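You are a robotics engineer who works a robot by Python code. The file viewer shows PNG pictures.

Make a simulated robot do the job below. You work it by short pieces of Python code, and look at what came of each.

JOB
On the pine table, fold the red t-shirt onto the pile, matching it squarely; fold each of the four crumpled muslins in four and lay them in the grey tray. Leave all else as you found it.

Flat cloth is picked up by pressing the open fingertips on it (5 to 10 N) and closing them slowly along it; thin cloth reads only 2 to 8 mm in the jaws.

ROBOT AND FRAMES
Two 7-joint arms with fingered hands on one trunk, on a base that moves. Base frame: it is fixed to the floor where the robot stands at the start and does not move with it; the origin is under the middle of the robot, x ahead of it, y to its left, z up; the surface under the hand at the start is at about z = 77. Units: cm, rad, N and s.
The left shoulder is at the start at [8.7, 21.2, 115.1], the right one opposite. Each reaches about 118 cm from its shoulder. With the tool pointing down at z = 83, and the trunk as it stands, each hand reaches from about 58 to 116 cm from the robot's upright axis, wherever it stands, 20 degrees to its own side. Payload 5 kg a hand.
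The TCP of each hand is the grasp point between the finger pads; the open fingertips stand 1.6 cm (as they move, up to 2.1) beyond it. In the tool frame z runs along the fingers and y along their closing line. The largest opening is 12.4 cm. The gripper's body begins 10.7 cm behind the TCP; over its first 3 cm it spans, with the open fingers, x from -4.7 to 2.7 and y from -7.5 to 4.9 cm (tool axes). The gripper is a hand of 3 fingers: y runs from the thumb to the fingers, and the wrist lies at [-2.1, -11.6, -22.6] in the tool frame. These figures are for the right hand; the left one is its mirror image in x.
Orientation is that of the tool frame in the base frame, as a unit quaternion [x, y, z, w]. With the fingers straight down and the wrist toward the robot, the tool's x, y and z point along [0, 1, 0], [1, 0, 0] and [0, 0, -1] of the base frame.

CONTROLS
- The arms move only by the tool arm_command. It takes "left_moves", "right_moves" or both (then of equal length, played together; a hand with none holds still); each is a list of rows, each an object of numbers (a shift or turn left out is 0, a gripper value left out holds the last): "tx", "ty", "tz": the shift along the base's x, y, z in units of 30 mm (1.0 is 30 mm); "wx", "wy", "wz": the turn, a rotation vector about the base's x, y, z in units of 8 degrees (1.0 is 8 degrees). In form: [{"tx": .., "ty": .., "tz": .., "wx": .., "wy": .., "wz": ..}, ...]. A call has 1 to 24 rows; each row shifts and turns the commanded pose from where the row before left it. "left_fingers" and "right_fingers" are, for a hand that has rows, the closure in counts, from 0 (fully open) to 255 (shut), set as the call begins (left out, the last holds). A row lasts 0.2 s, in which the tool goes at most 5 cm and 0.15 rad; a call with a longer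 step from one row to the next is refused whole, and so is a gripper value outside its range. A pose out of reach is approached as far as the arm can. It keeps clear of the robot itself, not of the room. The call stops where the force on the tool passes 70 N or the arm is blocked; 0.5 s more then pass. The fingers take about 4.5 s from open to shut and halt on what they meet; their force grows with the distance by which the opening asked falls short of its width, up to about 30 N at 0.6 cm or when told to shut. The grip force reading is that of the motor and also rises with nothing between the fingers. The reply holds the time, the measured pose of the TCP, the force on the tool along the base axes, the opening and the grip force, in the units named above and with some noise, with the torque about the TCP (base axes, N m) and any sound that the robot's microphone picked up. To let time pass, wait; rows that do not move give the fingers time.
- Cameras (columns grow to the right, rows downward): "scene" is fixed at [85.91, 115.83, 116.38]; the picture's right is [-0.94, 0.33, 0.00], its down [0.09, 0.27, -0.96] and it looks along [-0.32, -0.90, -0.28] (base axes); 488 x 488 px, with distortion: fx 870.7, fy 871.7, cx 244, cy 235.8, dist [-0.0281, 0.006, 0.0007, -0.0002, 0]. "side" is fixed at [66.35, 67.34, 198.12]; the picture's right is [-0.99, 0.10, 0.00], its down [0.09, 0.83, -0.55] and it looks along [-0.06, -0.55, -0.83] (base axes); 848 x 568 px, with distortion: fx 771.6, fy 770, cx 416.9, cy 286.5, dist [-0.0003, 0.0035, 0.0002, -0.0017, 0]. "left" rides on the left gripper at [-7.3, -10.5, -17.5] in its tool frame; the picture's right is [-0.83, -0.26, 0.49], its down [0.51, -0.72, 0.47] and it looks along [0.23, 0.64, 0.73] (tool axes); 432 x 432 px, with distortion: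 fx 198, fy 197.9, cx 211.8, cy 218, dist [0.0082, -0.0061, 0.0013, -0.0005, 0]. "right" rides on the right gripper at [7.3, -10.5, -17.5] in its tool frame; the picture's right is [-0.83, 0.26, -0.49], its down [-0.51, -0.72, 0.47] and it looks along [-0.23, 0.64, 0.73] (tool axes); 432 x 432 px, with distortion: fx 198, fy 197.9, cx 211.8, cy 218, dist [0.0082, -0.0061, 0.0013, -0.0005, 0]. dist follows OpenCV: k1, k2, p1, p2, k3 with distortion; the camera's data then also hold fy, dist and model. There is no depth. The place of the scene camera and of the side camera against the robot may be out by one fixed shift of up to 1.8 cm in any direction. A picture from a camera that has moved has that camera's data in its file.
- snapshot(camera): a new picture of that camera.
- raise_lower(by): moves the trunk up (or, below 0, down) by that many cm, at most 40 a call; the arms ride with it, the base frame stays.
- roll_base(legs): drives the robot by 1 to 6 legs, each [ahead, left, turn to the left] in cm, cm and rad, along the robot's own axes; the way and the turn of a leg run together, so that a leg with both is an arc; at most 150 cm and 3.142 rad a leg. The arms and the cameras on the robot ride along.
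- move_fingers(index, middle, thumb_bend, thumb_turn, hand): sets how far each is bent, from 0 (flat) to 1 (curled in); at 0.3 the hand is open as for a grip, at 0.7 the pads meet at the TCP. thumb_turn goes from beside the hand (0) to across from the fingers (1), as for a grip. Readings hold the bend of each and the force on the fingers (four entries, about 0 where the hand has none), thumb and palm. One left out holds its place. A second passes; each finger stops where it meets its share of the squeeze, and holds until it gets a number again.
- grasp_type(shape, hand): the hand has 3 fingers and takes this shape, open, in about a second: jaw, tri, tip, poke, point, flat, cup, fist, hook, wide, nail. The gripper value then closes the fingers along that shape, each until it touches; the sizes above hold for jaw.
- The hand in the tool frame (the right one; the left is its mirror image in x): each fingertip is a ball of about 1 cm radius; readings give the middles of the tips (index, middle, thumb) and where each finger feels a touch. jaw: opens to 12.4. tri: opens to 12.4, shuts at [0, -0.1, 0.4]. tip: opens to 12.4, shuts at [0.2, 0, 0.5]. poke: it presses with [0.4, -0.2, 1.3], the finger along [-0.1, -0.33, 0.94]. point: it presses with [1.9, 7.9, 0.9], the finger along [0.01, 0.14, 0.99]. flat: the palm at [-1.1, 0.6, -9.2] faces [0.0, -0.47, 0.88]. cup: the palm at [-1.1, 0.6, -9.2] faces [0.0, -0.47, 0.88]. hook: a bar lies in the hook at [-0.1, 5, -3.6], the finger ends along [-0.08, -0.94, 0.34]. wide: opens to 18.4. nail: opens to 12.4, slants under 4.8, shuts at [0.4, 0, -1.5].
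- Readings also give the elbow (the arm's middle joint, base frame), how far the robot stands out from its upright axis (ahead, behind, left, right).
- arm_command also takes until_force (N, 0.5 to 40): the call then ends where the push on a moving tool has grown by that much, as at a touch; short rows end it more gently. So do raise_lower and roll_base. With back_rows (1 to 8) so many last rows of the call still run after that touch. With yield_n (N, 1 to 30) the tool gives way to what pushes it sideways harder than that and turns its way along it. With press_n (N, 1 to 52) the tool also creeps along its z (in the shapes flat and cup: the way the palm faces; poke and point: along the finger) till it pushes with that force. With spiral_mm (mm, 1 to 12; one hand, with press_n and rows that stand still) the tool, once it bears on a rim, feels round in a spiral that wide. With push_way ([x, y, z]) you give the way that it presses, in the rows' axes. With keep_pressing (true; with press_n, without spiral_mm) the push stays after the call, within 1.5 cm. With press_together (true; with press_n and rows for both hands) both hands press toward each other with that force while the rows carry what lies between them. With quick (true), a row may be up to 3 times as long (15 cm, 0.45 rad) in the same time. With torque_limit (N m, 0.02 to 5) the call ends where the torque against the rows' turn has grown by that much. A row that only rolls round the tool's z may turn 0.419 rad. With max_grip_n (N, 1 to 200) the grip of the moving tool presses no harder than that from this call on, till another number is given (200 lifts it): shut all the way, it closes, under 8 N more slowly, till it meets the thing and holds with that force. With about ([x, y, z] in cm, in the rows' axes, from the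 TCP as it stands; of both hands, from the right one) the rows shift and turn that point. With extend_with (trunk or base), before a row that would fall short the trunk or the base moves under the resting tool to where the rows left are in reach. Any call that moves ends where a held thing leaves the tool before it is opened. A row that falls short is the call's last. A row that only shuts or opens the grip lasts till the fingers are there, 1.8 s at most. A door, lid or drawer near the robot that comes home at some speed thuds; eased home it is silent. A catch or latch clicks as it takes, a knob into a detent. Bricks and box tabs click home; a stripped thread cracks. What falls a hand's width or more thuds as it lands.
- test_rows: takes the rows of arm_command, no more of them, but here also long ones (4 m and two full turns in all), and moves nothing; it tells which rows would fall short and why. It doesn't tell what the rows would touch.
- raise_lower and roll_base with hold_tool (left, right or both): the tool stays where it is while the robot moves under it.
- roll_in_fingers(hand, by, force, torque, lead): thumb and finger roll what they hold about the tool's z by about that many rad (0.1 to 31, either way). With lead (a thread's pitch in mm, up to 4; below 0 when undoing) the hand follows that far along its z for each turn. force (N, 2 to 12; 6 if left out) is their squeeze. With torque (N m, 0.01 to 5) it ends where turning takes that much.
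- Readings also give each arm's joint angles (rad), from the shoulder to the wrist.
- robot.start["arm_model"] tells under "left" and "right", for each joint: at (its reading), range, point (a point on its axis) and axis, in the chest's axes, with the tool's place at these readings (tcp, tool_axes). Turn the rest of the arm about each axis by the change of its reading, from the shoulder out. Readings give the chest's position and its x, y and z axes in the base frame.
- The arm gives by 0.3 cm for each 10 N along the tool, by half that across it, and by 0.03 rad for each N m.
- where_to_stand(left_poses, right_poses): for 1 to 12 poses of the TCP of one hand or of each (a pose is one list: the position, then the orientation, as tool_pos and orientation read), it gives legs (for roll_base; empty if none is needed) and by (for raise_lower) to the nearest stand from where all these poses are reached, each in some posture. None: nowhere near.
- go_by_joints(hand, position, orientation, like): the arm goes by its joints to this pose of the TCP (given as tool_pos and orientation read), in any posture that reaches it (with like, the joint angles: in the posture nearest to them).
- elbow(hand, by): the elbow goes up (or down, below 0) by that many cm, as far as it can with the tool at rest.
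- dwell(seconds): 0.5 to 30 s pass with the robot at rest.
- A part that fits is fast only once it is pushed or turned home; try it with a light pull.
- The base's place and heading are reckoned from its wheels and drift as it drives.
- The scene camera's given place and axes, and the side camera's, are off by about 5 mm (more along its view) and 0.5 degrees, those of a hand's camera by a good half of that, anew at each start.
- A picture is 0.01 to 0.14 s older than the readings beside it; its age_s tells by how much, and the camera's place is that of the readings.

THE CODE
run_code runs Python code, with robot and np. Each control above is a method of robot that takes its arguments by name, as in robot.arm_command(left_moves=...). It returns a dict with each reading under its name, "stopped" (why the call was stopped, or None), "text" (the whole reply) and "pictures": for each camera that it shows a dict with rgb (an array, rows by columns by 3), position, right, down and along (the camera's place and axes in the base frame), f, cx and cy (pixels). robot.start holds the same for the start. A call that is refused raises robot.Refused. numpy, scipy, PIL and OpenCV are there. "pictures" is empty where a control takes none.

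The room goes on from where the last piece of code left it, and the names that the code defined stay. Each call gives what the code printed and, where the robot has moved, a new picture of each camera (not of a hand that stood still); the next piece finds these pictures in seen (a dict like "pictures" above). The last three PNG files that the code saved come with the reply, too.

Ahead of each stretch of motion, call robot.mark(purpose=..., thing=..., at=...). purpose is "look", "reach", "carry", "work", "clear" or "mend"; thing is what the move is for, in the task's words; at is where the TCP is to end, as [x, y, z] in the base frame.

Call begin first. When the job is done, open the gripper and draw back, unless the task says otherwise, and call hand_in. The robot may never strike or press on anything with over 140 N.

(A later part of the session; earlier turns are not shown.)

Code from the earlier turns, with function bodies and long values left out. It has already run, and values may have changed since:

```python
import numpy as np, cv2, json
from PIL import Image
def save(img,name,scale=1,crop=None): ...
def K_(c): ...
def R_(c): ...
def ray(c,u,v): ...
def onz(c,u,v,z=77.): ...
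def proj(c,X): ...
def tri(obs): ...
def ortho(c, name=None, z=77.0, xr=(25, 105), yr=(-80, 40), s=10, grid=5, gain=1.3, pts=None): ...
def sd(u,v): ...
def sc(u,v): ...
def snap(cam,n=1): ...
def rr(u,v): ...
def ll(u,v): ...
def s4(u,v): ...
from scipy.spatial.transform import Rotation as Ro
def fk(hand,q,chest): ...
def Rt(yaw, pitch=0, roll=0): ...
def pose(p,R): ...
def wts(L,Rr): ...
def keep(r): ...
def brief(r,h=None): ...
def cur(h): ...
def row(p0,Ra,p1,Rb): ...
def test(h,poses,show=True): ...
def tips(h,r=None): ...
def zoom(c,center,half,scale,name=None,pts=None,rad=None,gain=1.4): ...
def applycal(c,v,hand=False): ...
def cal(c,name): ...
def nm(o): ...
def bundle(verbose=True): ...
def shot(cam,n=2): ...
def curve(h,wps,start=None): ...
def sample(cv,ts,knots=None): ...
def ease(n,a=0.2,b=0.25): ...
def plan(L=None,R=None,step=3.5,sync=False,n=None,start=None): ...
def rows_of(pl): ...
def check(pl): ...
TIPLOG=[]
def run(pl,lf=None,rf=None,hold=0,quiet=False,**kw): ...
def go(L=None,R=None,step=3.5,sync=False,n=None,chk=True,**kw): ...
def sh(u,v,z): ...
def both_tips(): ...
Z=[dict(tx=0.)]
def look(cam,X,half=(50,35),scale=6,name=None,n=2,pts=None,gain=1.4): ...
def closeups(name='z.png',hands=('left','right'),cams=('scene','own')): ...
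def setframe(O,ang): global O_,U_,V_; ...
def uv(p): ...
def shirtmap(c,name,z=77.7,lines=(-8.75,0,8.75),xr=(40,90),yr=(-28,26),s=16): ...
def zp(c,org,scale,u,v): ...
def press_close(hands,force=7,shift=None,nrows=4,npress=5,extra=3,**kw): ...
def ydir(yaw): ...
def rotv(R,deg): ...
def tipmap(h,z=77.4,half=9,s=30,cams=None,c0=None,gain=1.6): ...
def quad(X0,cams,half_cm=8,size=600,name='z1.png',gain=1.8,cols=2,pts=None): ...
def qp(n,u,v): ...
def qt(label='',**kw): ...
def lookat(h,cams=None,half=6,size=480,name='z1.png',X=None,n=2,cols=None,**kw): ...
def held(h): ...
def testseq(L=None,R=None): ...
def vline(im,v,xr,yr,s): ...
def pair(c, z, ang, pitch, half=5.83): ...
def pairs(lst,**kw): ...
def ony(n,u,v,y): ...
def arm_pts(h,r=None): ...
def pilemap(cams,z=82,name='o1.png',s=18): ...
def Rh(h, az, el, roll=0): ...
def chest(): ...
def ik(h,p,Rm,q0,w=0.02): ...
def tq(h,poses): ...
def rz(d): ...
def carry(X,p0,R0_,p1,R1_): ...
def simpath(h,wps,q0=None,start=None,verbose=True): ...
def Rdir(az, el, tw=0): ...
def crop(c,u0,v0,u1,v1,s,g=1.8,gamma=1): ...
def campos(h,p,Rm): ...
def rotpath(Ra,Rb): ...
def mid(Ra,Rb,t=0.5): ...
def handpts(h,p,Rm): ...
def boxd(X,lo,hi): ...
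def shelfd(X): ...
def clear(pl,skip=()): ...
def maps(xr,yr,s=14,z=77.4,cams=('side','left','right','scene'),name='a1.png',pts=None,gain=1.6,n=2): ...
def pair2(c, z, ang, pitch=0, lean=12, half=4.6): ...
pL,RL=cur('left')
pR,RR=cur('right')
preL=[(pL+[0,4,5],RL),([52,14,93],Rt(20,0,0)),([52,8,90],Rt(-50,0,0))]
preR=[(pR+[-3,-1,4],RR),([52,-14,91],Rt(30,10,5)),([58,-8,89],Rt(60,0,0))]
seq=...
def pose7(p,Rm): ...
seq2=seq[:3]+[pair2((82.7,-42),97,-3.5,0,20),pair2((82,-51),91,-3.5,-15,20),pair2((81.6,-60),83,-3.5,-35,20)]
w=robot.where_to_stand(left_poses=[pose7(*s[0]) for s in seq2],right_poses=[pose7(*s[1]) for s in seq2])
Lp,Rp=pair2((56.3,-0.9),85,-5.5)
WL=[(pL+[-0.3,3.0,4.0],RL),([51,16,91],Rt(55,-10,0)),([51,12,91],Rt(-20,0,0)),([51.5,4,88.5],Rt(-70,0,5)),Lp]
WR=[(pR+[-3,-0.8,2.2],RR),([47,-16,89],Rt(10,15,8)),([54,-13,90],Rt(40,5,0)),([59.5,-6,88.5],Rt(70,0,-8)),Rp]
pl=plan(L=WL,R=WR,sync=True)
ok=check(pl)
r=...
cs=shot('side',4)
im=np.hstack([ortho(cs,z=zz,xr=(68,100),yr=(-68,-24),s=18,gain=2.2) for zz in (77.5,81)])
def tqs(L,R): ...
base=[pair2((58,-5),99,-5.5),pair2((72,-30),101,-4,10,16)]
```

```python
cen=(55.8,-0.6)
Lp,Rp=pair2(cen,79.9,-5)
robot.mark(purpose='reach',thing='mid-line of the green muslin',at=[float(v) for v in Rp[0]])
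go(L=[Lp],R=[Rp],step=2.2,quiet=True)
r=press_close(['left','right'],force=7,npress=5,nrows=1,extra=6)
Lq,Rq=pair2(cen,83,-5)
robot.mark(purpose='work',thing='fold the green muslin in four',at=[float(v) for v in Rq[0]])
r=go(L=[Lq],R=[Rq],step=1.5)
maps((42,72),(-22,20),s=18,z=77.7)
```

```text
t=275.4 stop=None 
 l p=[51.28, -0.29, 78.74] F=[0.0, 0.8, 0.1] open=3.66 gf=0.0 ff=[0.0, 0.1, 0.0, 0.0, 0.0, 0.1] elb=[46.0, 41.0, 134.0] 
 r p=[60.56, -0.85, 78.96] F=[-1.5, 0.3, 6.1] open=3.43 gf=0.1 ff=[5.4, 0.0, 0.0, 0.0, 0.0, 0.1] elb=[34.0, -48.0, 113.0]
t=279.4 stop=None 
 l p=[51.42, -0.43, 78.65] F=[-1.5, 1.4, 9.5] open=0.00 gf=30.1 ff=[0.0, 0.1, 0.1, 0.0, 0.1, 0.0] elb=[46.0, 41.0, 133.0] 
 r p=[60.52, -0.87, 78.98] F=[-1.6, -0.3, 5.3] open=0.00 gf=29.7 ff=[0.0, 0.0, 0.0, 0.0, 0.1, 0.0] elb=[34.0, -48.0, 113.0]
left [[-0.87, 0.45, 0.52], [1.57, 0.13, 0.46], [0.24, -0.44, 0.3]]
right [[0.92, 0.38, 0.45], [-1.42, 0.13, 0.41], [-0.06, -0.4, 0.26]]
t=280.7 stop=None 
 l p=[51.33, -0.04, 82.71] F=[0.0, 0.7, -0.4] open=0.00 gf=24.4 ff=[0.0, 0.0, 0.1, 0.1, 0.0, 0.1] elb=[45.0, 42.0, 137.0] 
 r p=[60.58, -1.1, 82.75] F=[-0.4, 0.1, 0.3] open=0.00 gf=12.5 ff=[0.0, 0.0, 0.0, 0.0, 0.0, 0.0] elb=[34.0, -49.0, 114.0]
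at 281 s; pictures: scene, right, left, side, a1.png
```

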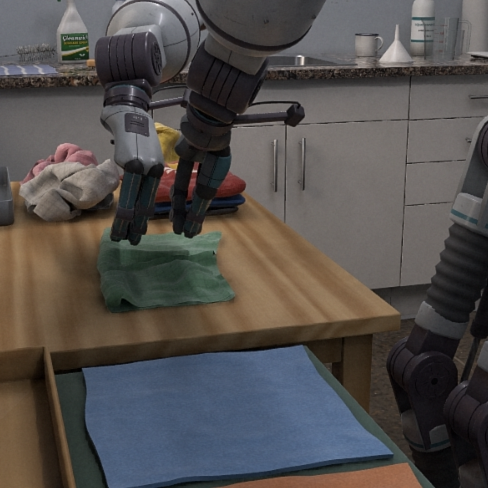

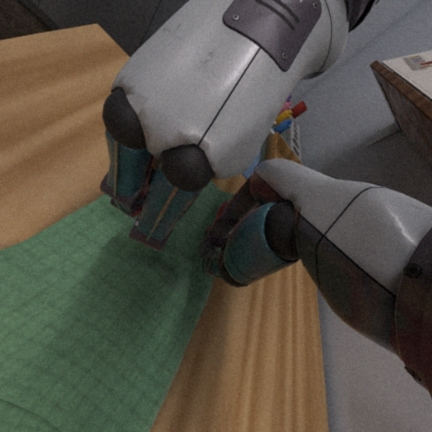

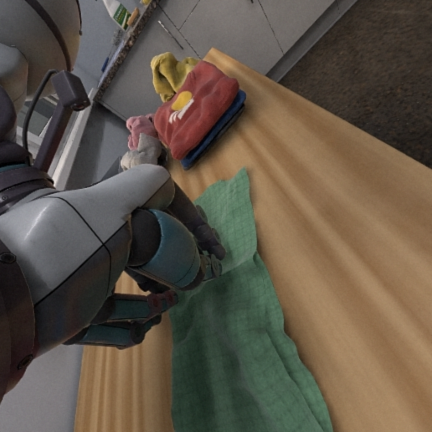

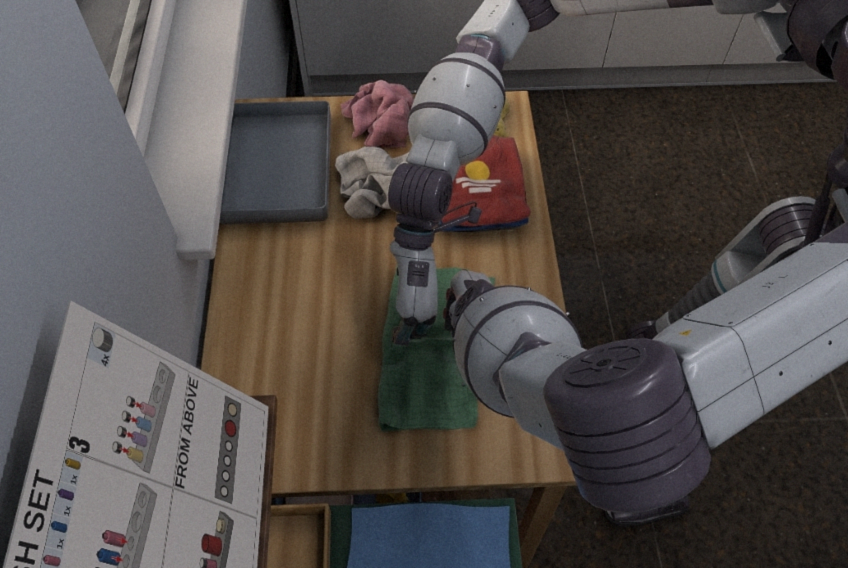

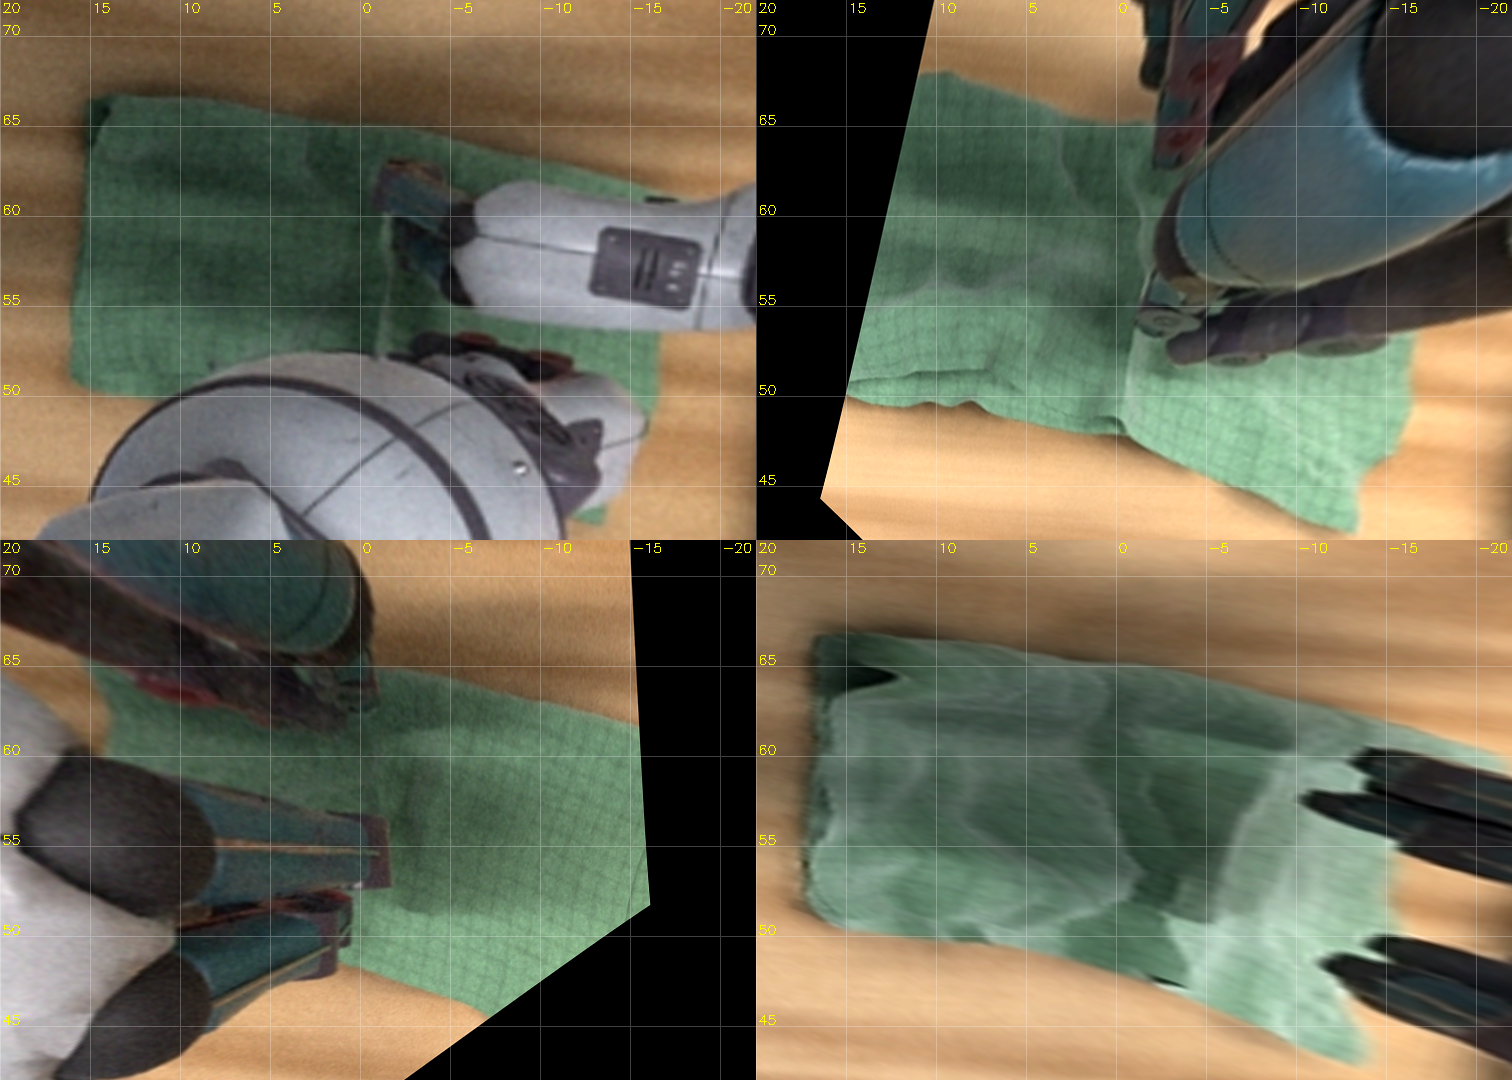

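```python
r=keep(robot.dwell(seconds=0.5)); brief(r); print(r['left_fingertips'],r['right_fingertips'])
quad(np.array([56,-0.5,80.]),{c:shot(c,3) for c in ['scene','side','left','right']},half_cm=12,size=640,name='a1.png',gain=2.2)
for t in TIPLOG[-400:]:
    if 2<t[2]<5.5 and t[1]=='jaw': print(t[0],t[2],t[3],t[5])
```

```text
t=281.9 stop=None 
 l p=[51.31, -0.05, 82.68] F=[0.1, 0.8, -0.3] open=0.00 gf=3.2 ff=[0.0, 0.0, 0.0, 0.1, 0.0, 0.0] elb=[45.0, 42.0, 137.0] 
 r p=[60.58, -1.1, 82.7] F=[-0.3, 0.4, 0.3] open=0.00 gf=2.4 ff=[0.0, 0.0, 0.1, 0.1, 0.0, 0.0] elb=[34.0, -49.0, 114.0]
[[-0.92, 0.54, 0.45], [1.59, 0.47, 0.43], [0.26, -0.66, 0.32]] [[0.85, 0.72, 0.57], [-1.56, 0.57, 0.48], [-0.25, -0.63, 0.29]]
left 4.32 [[-0.8, 3.16, 0.52], [1.56, 3.22, 0.52], [-0.01, -3.21, 0.43]] 0.1
right 4.36 [[0.81, 3.09, 0.49], [-1.56, 3.19, 0.56], [-0.03, -3.25, 0.37]] 0.1
left 4.32 [[-0.8, 3.16, 0.52], [1.56, 3.22, 0.52], [-0.01, -3.21, 0.43]] 0.1
right 4.36 [[0.81, 3.09, 0.49], [-1.56, 3.19, 0.56], [-0.03, -3.25, 0.37]] 0.0
left 2.84 [[-0.87, 2.44, 0.41], [1.42, 2.52, 0.48], [0.01, -2.6, 0.34]] 0.1
right 3.1 [[0.84, 2.41, 0.48], [-1.5, 2.43, 0.48], [0.01, -2.58, 0.37]] 0.1
left 2.18 [[-0.86, 2.0, 0.5], [1.5, 1.93, 0.34], [0.03, -2.14, 0.34]] 0.1
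left 3.5 [[-0.88, 2.59, 0.56], [1.6, 2.61, 0.49], [-0.03, -2.8, 0.31]] 0.1
right 2.57 [[0.89, 2.33, 0.49], [-1.46, 2.26, 0.47], [0.0, -2.52, 0.47]] 0.1
left 3.5 [[-0.88, 2.59, 0.56], [1.6, 2.61, 0.49], [-0.03, -2.8, 0.31]] 0.1
right 2.57 [[0.89, 2.33, 0.49], [-1.46, 2.26, 0.47], [0.0, -2.52, 0.47]] 0.1
left 2.51 [[-1.0, 2.21, 0.48], [1.58, 2.24, 0.46], [-0.02, -2.3, 0.45]] 0.1
right 2.61 [[0.76, 2.23, 0.49], [-1.65, 2.18, 0.53], [-0.02, -2.32, 0.34]] 0.1
left 2.51 [[-1.0, 2.21, 0.48], [1.58, 2.24, 0.46], [-0.02, -2.3, 0.45]] 0.1
right 2.38 [[0.84, 1.91, 0.41], [-1.62, 2.0, 0.43], [0.06, -1.95, 0.36]] 0.1
left 2.51 [[-1.0, 2.21, 0.48], [1.58, 2.24, 0.46], [-0.02, -2.3, 0.45]] 0.0
left 2.51 [[-1.0, 2.21, 0.48], [1.58, 2.24, 0.46], [-0.02, -2.3, 0.45]] 0.1
right 3.14 [[0.88, 2.56, 0.47], [-1.63, 2.65, 0.54], [0.0, -2.74, 0.4]] 0.1
left 2.51 [[-1.0, 2.21, 0.48], [1.58, 2.24, 0.46], [-0.02, -2.3, 0.45]] 0.1
left 2.71 [[-0.81, 2.21, 0.46], [1.57, 2.23, 0.51], [-0.04, -2.37, 0.32]] 0.1
right 2.51 [[0.81, 2.28, 0.53], [-1.53, 2.17, 0.52], [-0.01, -2.4, 0.38]] 0.1
left 3.56 [[-0.74, 2.67, 0.5], [1.49, 2.71, 0.52], [0.02, -2.89, 0.32]] 0.0
right 3.3 [[0.79, 2.77, 0.51], [-1.49, 2.71, 0.52], [0.01, -2.8, 0.36]] 0.1
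left 2.71 [[-0.84, 2.4, 0.51], [1.62, 2.29, 0.48], [0.05, -2.51, 0.47]] 0.1
left 3.63 [[-0.95, 2.8, 0.5], [1.46, 2.86, 0.48], [0.02, -2.9, 0.33]] 0.1
left 3.63 [[-0.95, 2.8, 0.5], [1.46, 2.86, 0.48], [0.02, -2.9, 0.33]] 0.1
right 3.6 [[0.91, 2.69, 0.53], [-1.58, 2.79, 0.43], [-0.07, -2.85, 0.42]] 0.0
left 3.63 [[-0.95, 2.8, 0.5], [1.6, 2.84, 0.53], [0.02, -2.9, 0.33]] 0.0
right 3.6 [[0.91, 2.69, 0.53], [-1.58, 2.79, 0.43], [-0.07, -2.85, 0.42]] 0.1
left 4.22 [[-0.94, 3.11, 0.56], [1.65, 3.12, 0.54], [0.08, -3.17, 0.23]] 0.1
right 4.12 [[0.97, 2.97, 0.47], [-1.44, 3.03, 0.51], [0.0, -3.17, 0.43]] 0.1
left 4.22 [[-0.93, 3.03, 0.49], [1.65, 3.12, 0.54], [0.08, -3.17, 0.23]] 0.1
right 4.12 [[0.97, 2.97, 0.47], [-1.44, 3.03, 0.51], [0.0, -3.17, 0.43]] 0.1
left 3.8 [[-0.89, 2.89, 0.54], [1.58, 2.8, 0.45], [0.0, -2.89, 0.34]] 0.1
right 3.86 [[0.89, 2.8, 0.49], [-1.57, 2.77, 0.56], [-0.03, -2.94, 0.32]] 0.2
left 3.33 [[-0.94, 2.5, 0.49], [1.52, 2.49, 0.36], [0.08, -2.71, 0.32]] 0.1
right 3.5 [[0.77, 2.56, 0.47], [-1.59, 2.56, 0.52], [0.08, -2.69, 0.36]] 0.1
left 3.33 [[-0.94, 2.5, 0.49], [1.52, 2.49, 0.36], [0.08, -2.71, 0.32]] 0.1
right 3.46 [[0.77, 2.56, 0.47], [-1.59, 2.56, 0.52], [0.08, -2.69, 0.36]] 0.0
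right 4.36 [[0.84, 3.06, 0.47], [-1.57, 3.08, 0.49], [-0.07, -3.15, 0.3]] 0.0
right 3.53 [[0.82, 2.64, 0.49], [-1.63, 2.66, 0.43], [0.01, -2.9, 0.31]] 0.1
left 5.02 [[-0.87, 3.46, 0.49], [1.52, 3.44, 0.41], [0.08, -3.6, 0.29]] 0.1
left 5.02 [[-0.87, 3.46, 0.49], [1.52, 3.44, 0.41], [0.08, -3.6, 0.29]] 0.1
left 4.62 [[-0.87, 3.19, 0.46], [1.48, 3.26, 0.54], [-0.06, -3.42, 0.36]] 0.1
left 4.62 [[-0.87, 3.19, 0.46], [1.48, 3.26, 0.54], [-0.06, -3.42, 0.36]] 0.1
right 4.32 [[0.8, 3.25, 0.47], [-1.6, 3.36, 0.53], [-0.04, -3.37, 0.44]] 0.1
right 4.36 [[0.8, 3.25, 0.47], [-1.6, 3.36, 0.53], [-0.04, -3.37, 0.44]] 0.1
right 3.76 [[0.82, 2.82, 0.45], [-1.47, 2.83, 0.48], [-0.01, -2.9, 0.25]] 0.1
right 3.76 [[0.82, 2.82, 0.45], [-1.47, 2.83, 0.48], [-0.01, -2.9, 0.25]] 0.1
left 3.66 [[-0.89, 2.81, 0.49], [1.54, 2.89, 0.5], [0.02, -2.87, 0.32]] 0.1
right 3.43 [[0.78, 2.78, 0.48], [-1.45, 2.78, 0.48], [0.06, -2.87, 0.37]] 0.1
left 3.66 [[-0.89, 2.81, 0.49], [1.54, 2.89, 0.5], [0.02, -2.87, 0.32]] 0.1
right 3.43 [[0.78, 2.78, 0.48], [-1.45, 2.78, 0.48], [0.06, -2.87, 0.37]] 0.1
left 3.66 [[-0.89, 2.81, 0.49], [1.54, 2.89, 0.5], [0.02, -2.87, 0.32]] 0.0
right 3.43 [[0.78, 2.78, 0.48], [-1.45, 2.78, 0.48], [0.06, -2.87, 0.37]] 0.1
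at 282 s; pictures: scene, side, a1.png
```

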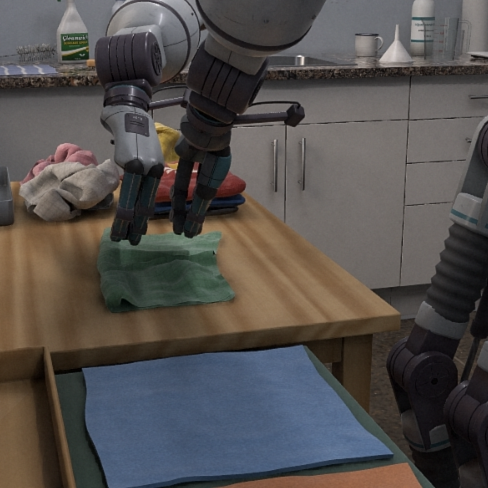

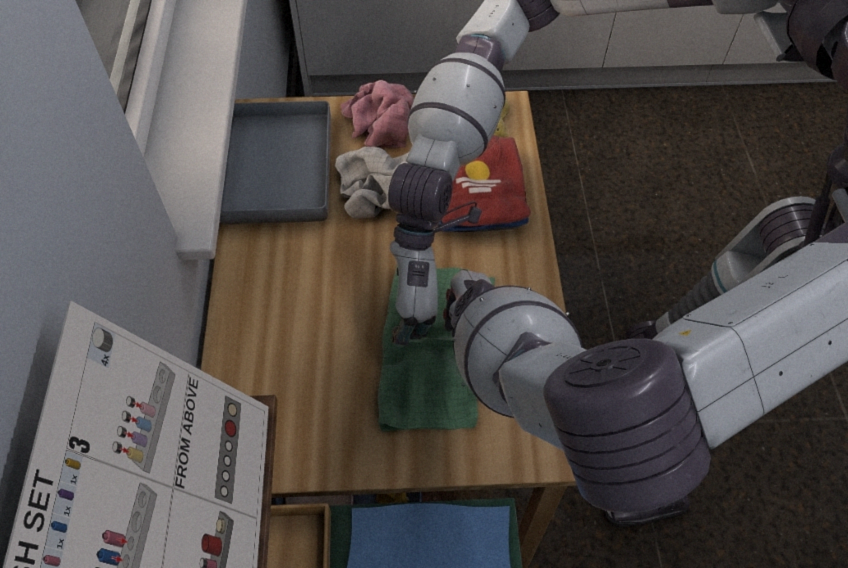

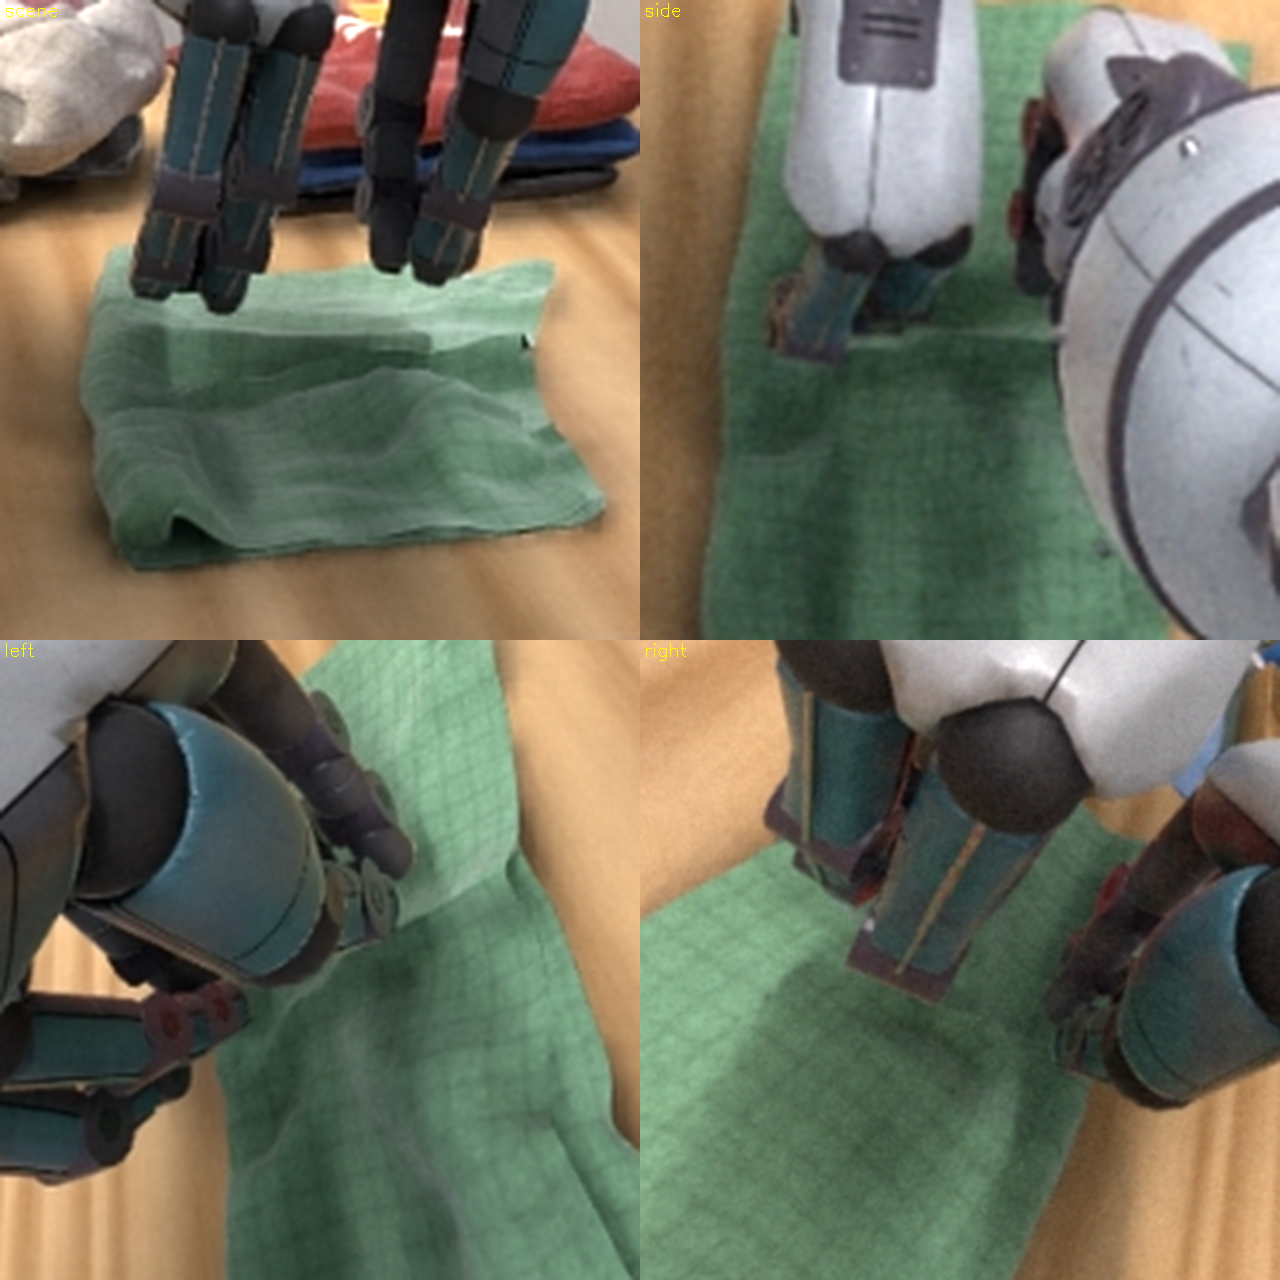

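```python
def pair3(c,z,ang,pitch=0,lean=0,far=3.6,near=5.2,tilt=2.0,dzl=0):
    # c: middle of the cloth on the crease; right hand far, left near; tilt puts the thumb level with the fingers
    a=np.radians(ang); U=np.array([np.cos(a),np.sin(a),0]); V=np.array([-U[1],U[0],0]); c=np.array([c[0],c[1],z],float)
    T=Ro.from_rotvec(-np.radians(pitch)*U).as_matrix()@Ro.from_rotvec(-np.radians(lean)*V).as_matrix()
    return (c-near*U+[0,0,dzl],T@Rt(ang-90,tilt)),(c+far*U,T@Rt(ang+90,tilt))
cen=(56.2,-0.8)
Lp,Rp=pair3(cen,79.1,-6,dzl=-0.3)
print((Rp[1]@np.array([[0.8,3.0,0.49],[0,-3.1,0.33]]).T).T)
robot.mark(purpose='mend',thing='mid-line of the green muslin',at=[float(v) for v in Rp[0]])
Lm,Rm_=pair3(cen,82.2,-6,lean=4)
go(L=[Lm,Lp],R=[Rm_,Rp],step=1.0,lf=170,rf=170,quiet=True)
r=keep(robot.arm_command(left_moves=Z*5,right_moves=Z*5,press_n=8)); brief(r); print(r['left_fingertips'],r['right_fingertips'],r['left_torque'],r['right_torque'])
```

```text
[[-0.48043564  3.08237802 -0.38500302]
 [-0.322637   -3.06968604 -0.43798741]]
t=286.2 stop=None 
 l p=[51.04, -0.25, 78.5] F=[0.9, 1.3, 5.6] open=4.22 gf=0.1 ff=[0.1, 0.1, 0.0, 0.0, 0.2, 0.0] elb=[48.0, 36.0, 137.0] 
 r p=[59.72, -1.18, 78.89] F=[-0.4, -1.1, 9.6] open=3.93 gf=0.1 ff=[0.0, 0.0, 0.1, 0.1, 0.0, 0.0] elb=[35.0, -47.0, 113.0]
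[[-0.75, 2.96, 0.52], [1.62, 3.06, 0.54], [-0.05, -3.09, 0.33]] [[0.79, 3.12, 0.53], [-1.63, 2.98, 0.46], [-0.01, -3.16, 0.4]] [0.1, -0.01, -0.02] [-0.34, -0.1, -0.05]
at 286 s; pictures: scene, right, left, side
```

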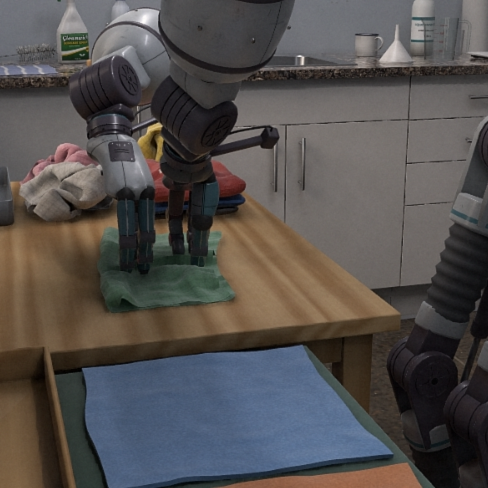

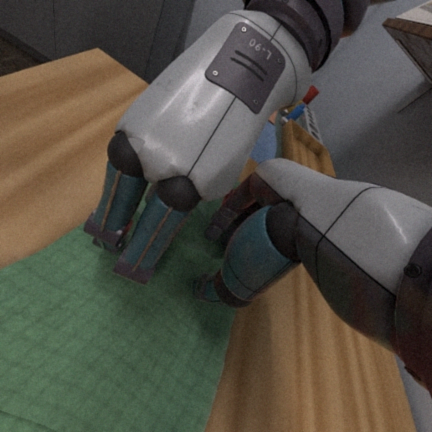

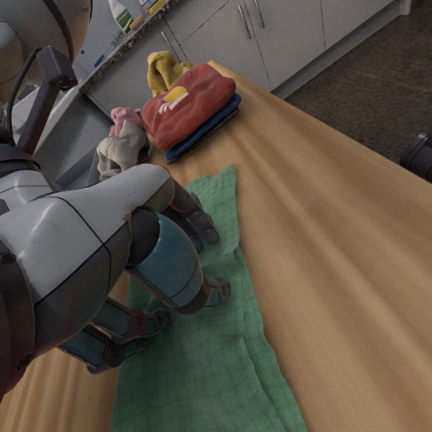

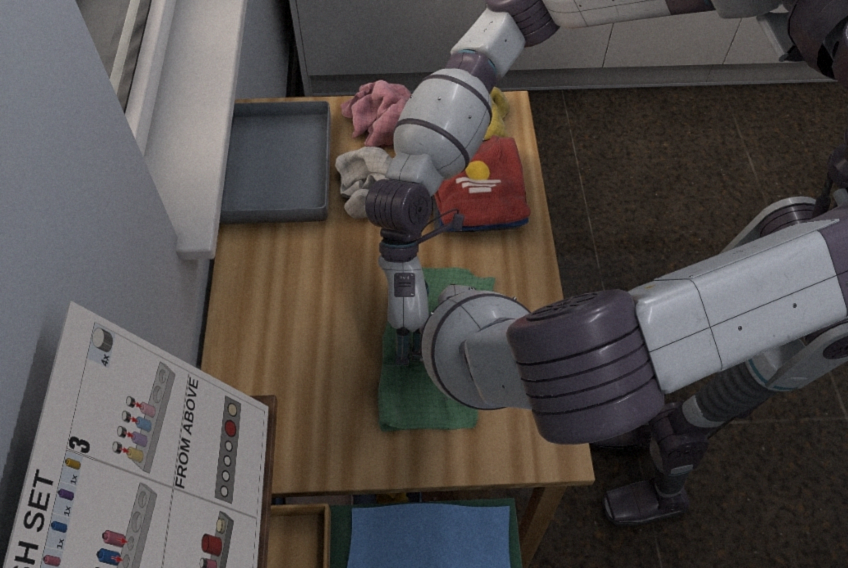

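```python
r=keep(robot.arm_command(left_moves=[dict(wx=0.05)]+Z*6,right_moves=[dict(wx=-0.1)]+Z*6,left_fingers=255,right_fingers=255,press_n=8)); brief(r); print(r['left_fingertips'],r['right_fingertips'],r['left_torque'],r['right_torque'])
Lq,Rq=pair3(cen,84,-6,tilt=1)
robot.mark(purpose='work',thing='fold the green muslin in four',at=[float(v) for v in Rq[0]])
r=go(L=[Lq],R=[Rq],step=1.3,hold=1); print(r['left_torque'],r['right_torque'])
quad(np.array([56,-0.5,81.]),{c:shot(c,2) for c in ['scene','side','left','right']},half_cm=14,size=560,name='a1.png',gain=2.2)
```

```text
t=288.1 stop=None 
 l p=[50.98, -0.2, 78.62] F=[0.2, 2.5, 9.7] open=0.00 gf=16.0 ff=[0.1, 0.0, 0.0, 0.0, 7.1, 0.0] elb=[48.0, 36.0, 138.0] 
 r p=[59.64, -1.13, 78.92] F=[-1.3, 0.5, 8.7] open=0.00 gf=26.6 ff=[0.1, 0.0, 0.1, 0.0, 3.9, 0.1] elb=[35.0, -47.0, 113.0]
[[-0.87, 0.39, 0.53], [1.61, 0.43, 0.58], [0.04, -1.41, 0.5]] [[0.92, 0.33, 0.45], [-1.55, 0.49, 0.48], [-0.04, -1.43, 0.56]] [0.1, -0.01, 0.02] [-0.17, -0.06, -0.06]
t=290.2 stop=None 
 l p=[51.25, -0.33, 83.64] F=[3.8, -1.3, -1.0] open=0.00 gf=30.3 ff=[0.0, 0.0, 0.1, 0.0, 0.1, 0.0] elb=[47.0, 37.0, 142.0] 
 r p=[59.71, -1.17, 83.67] F=[-4.2, 1.8, 1.2] open=0.00 gf=29.7 ff=[0.0, 0.1, 0.0, 0.1, 0.0, 0.0] elb=[35.0, -49.0, 114.0]
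[-0.09, 0.07, -0.07] [-0.02, -0.08, -0.13]
at 290 s; pictures: scene, right, left, side, a1.png
```

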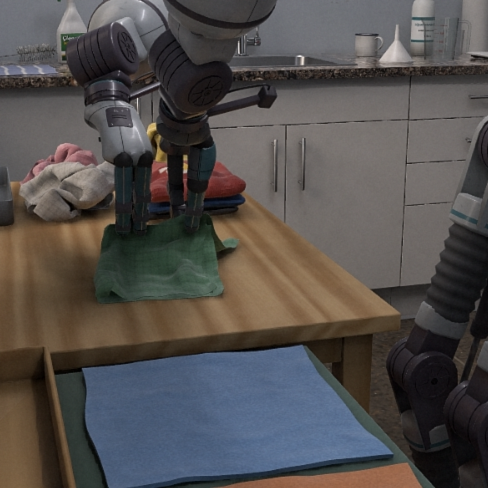

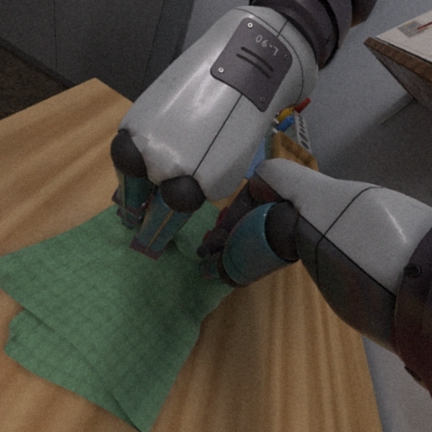

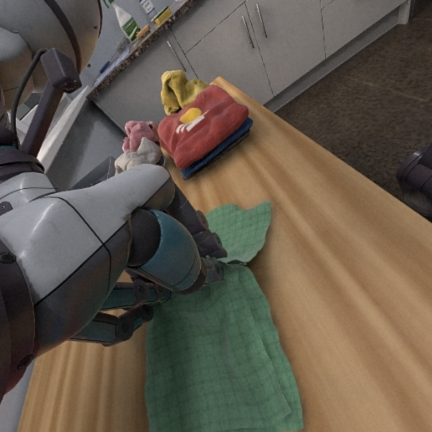

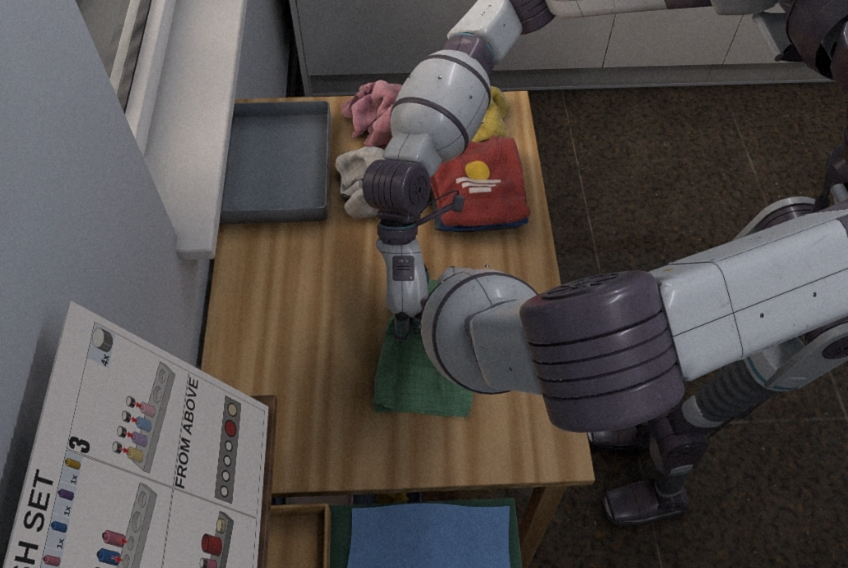

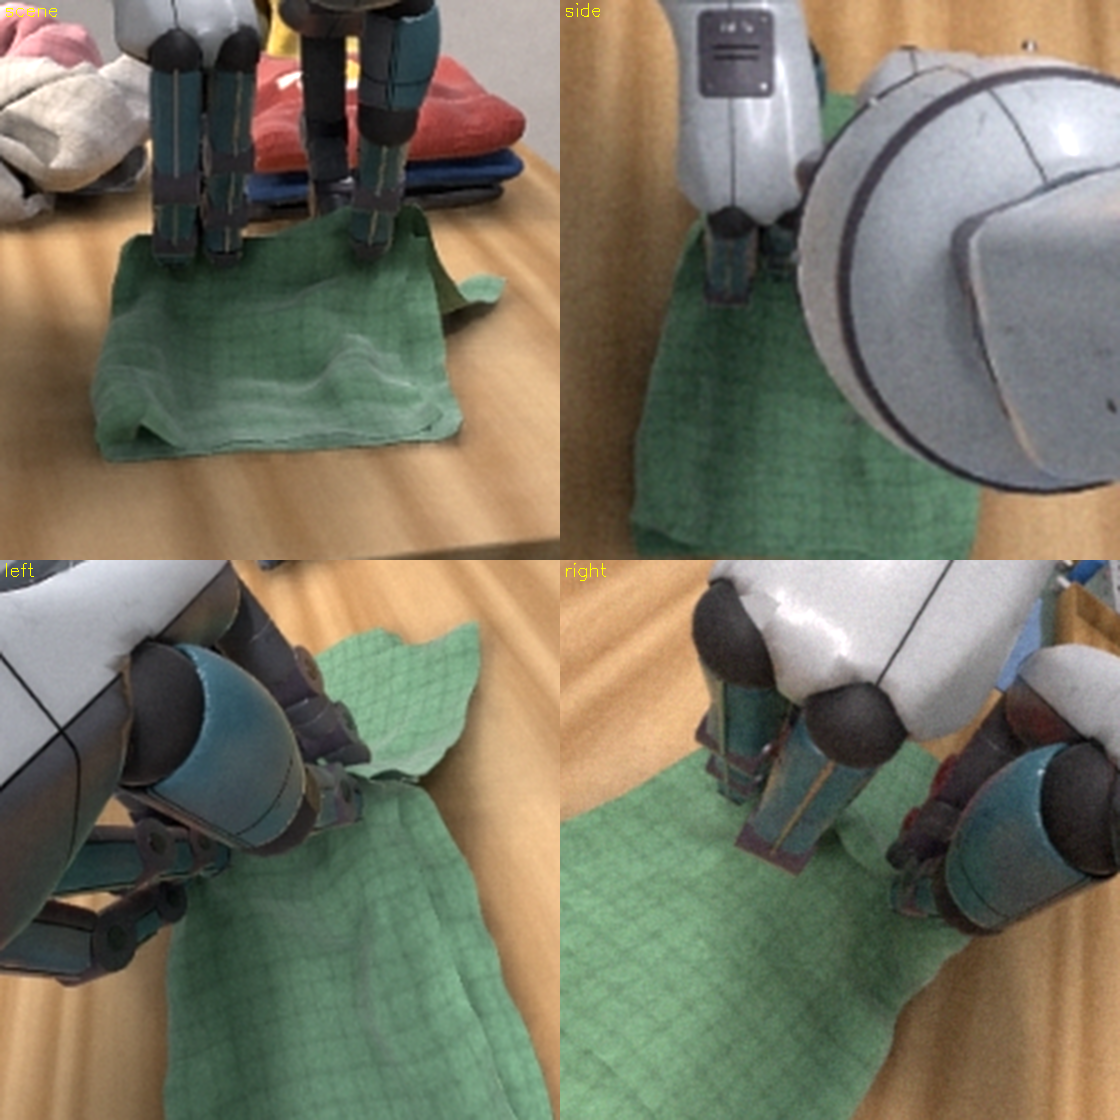

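```python
def P3(c,z,ang,pitch=0,lean=0): return pair3(c,z,ang,pitch,lean,far=3.3,near=4.9,tilt=1)
s=[P3((56.5,-1),91,-6),P3((60,-4),98,-5,0,3),P3((72,-17),99,-4,0,6)]
pl=plan(L=[a[0] for a in s],R=[a[1] for a in s],sync=True,step=3); ok=check(pl); clear(pl)
robot.mark(purpose='carry',thing='green muslin to the grey tray',at=[86,-37.5,82])
if ok: r=run(pl,hold=2)
quad(np.array([72,-17,91.]),{c:shot(c,2) for c in ['scene','side','left','right']},half_cm=14,size=600,name='a1.png',gain=2.2)
```

```text
left {}
right {}
t=294.3 stop=None 
 l p=[66.97, -16.71, 99.01] F=[4.4, -1.2, -2.2] open=0.00 gf=29.7 ff=[0.0, 0.1, 0.1, 0.0, 0.0, 0.1] elb=[48.0, 25.0, 148.0] 
 r p=[75.25, -17.16, 98.95] F=[-5.1, 1.9, 2.3] open=0.00 gf=30.4 ff=[0.0, 0.0, 0.0, 0.1, 0.0, 0.0] elb=[36.0, -52.0, 122.0]
at 295 s; pictures: scene, right, left, side, a1.png
```

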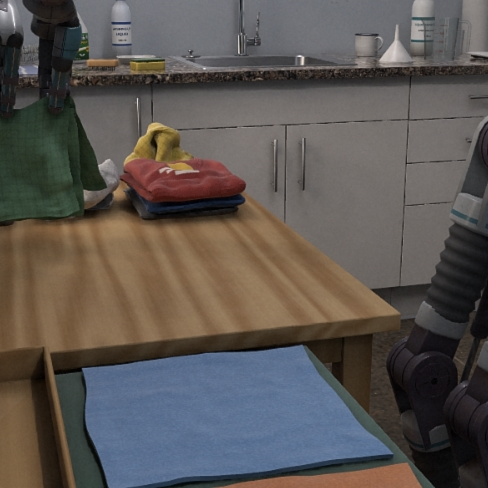

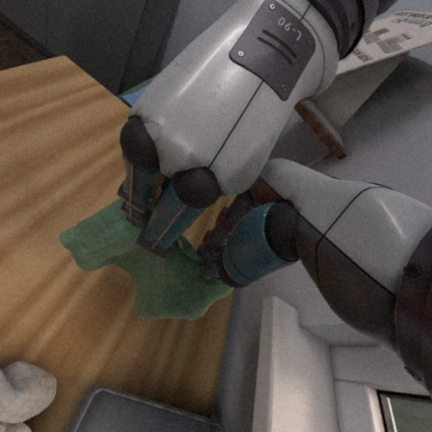

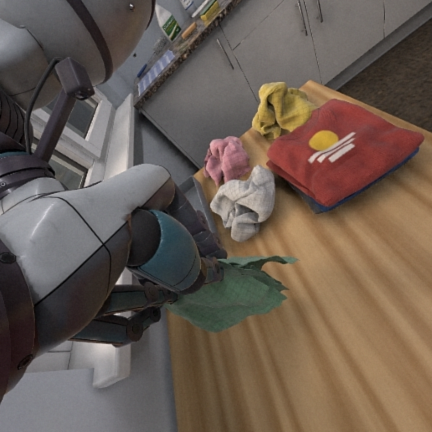

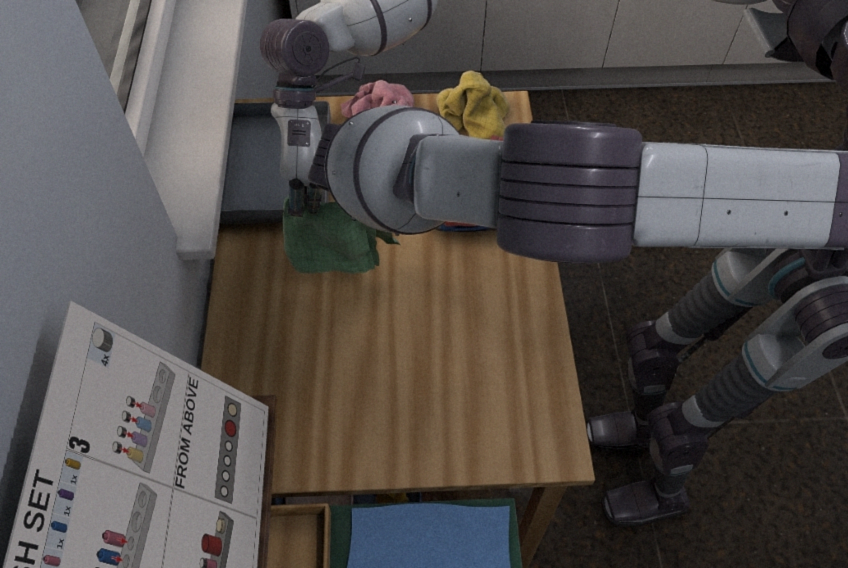

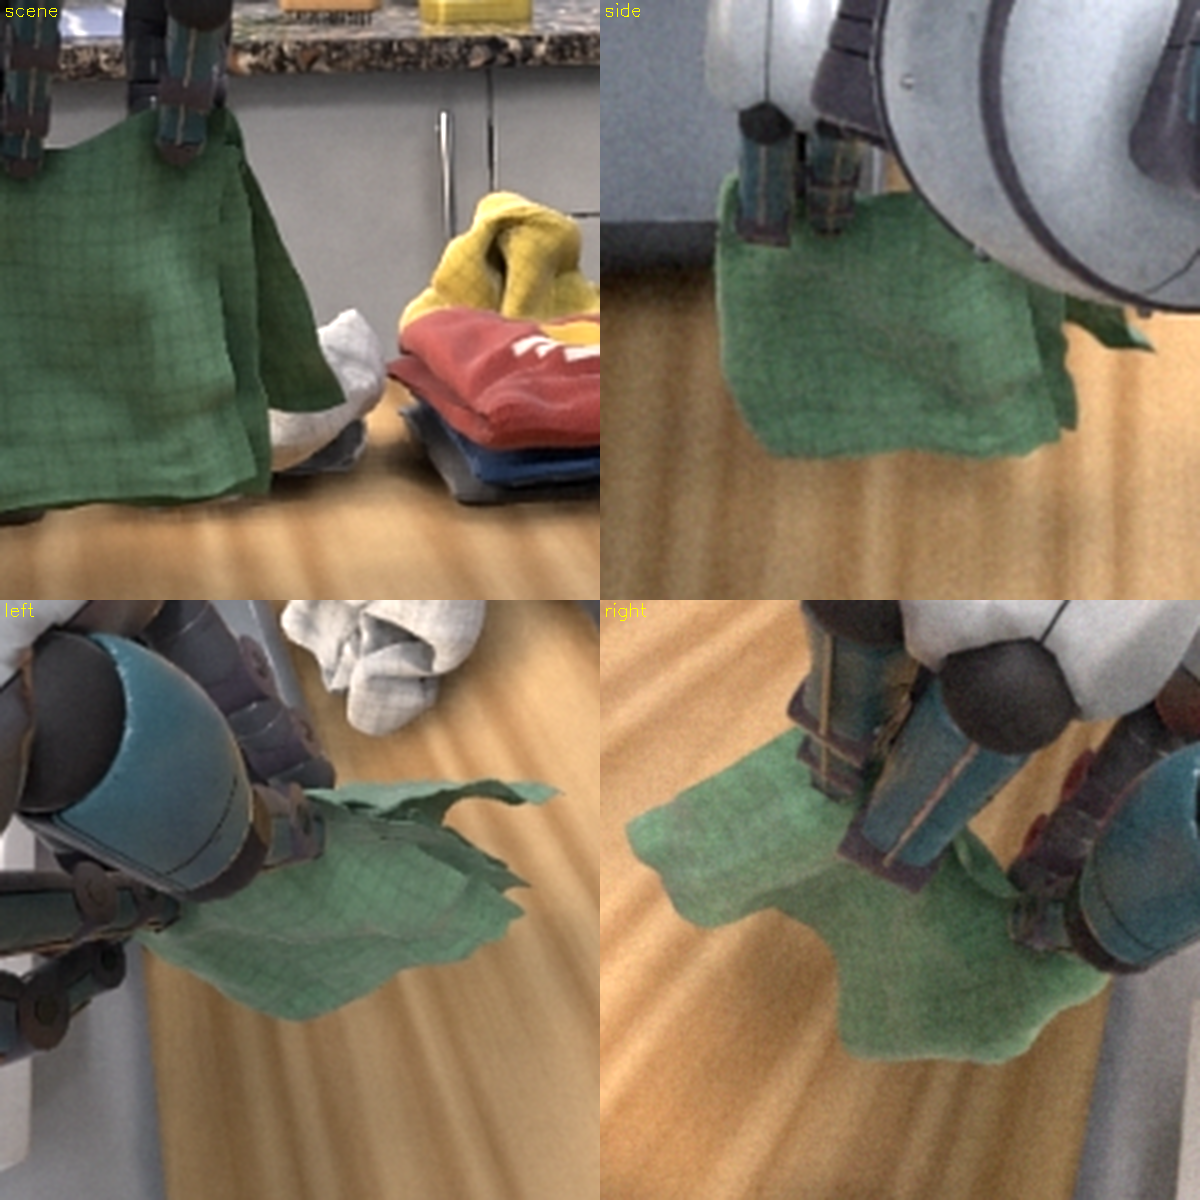

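```python
robot.mark(purpose='mend',thing='straighten the layers of the green muslin',at=[float(v) for v in cur('left')[0]])
r=keep(robot.arm_command(left_moves=Z*6,left_fingers=200)); brief(r)
quad(np.array([72,-17,92.]),{c:shot(c,3) for c in ['scene','side','left','right']},half_cm=14,size=600,name='a1.png',gain=2.2)
```

```text
t=297.4 stop=None 
 l p=[67.0, -16.7, 99.01] F=[0.2, 0.5, 0.0] open=2.81 gf=0.1 ff=[0.0, 0.0, 0.0, 0.0, 0.1, 0.1] elb=[48.0, 25.0, 148.0] 
 r p=[75.4, -17.3, 98.88] F=[-0.7, 0.2, 0.1] open=0.00 gf=29.6 ff=[0.0, 0.1, 0.1, 0.1, 0.0, 0.0] elb=[36.0, -52.0, 122.0]
at 299 s; pictures: scene, left, side, a1.png
```

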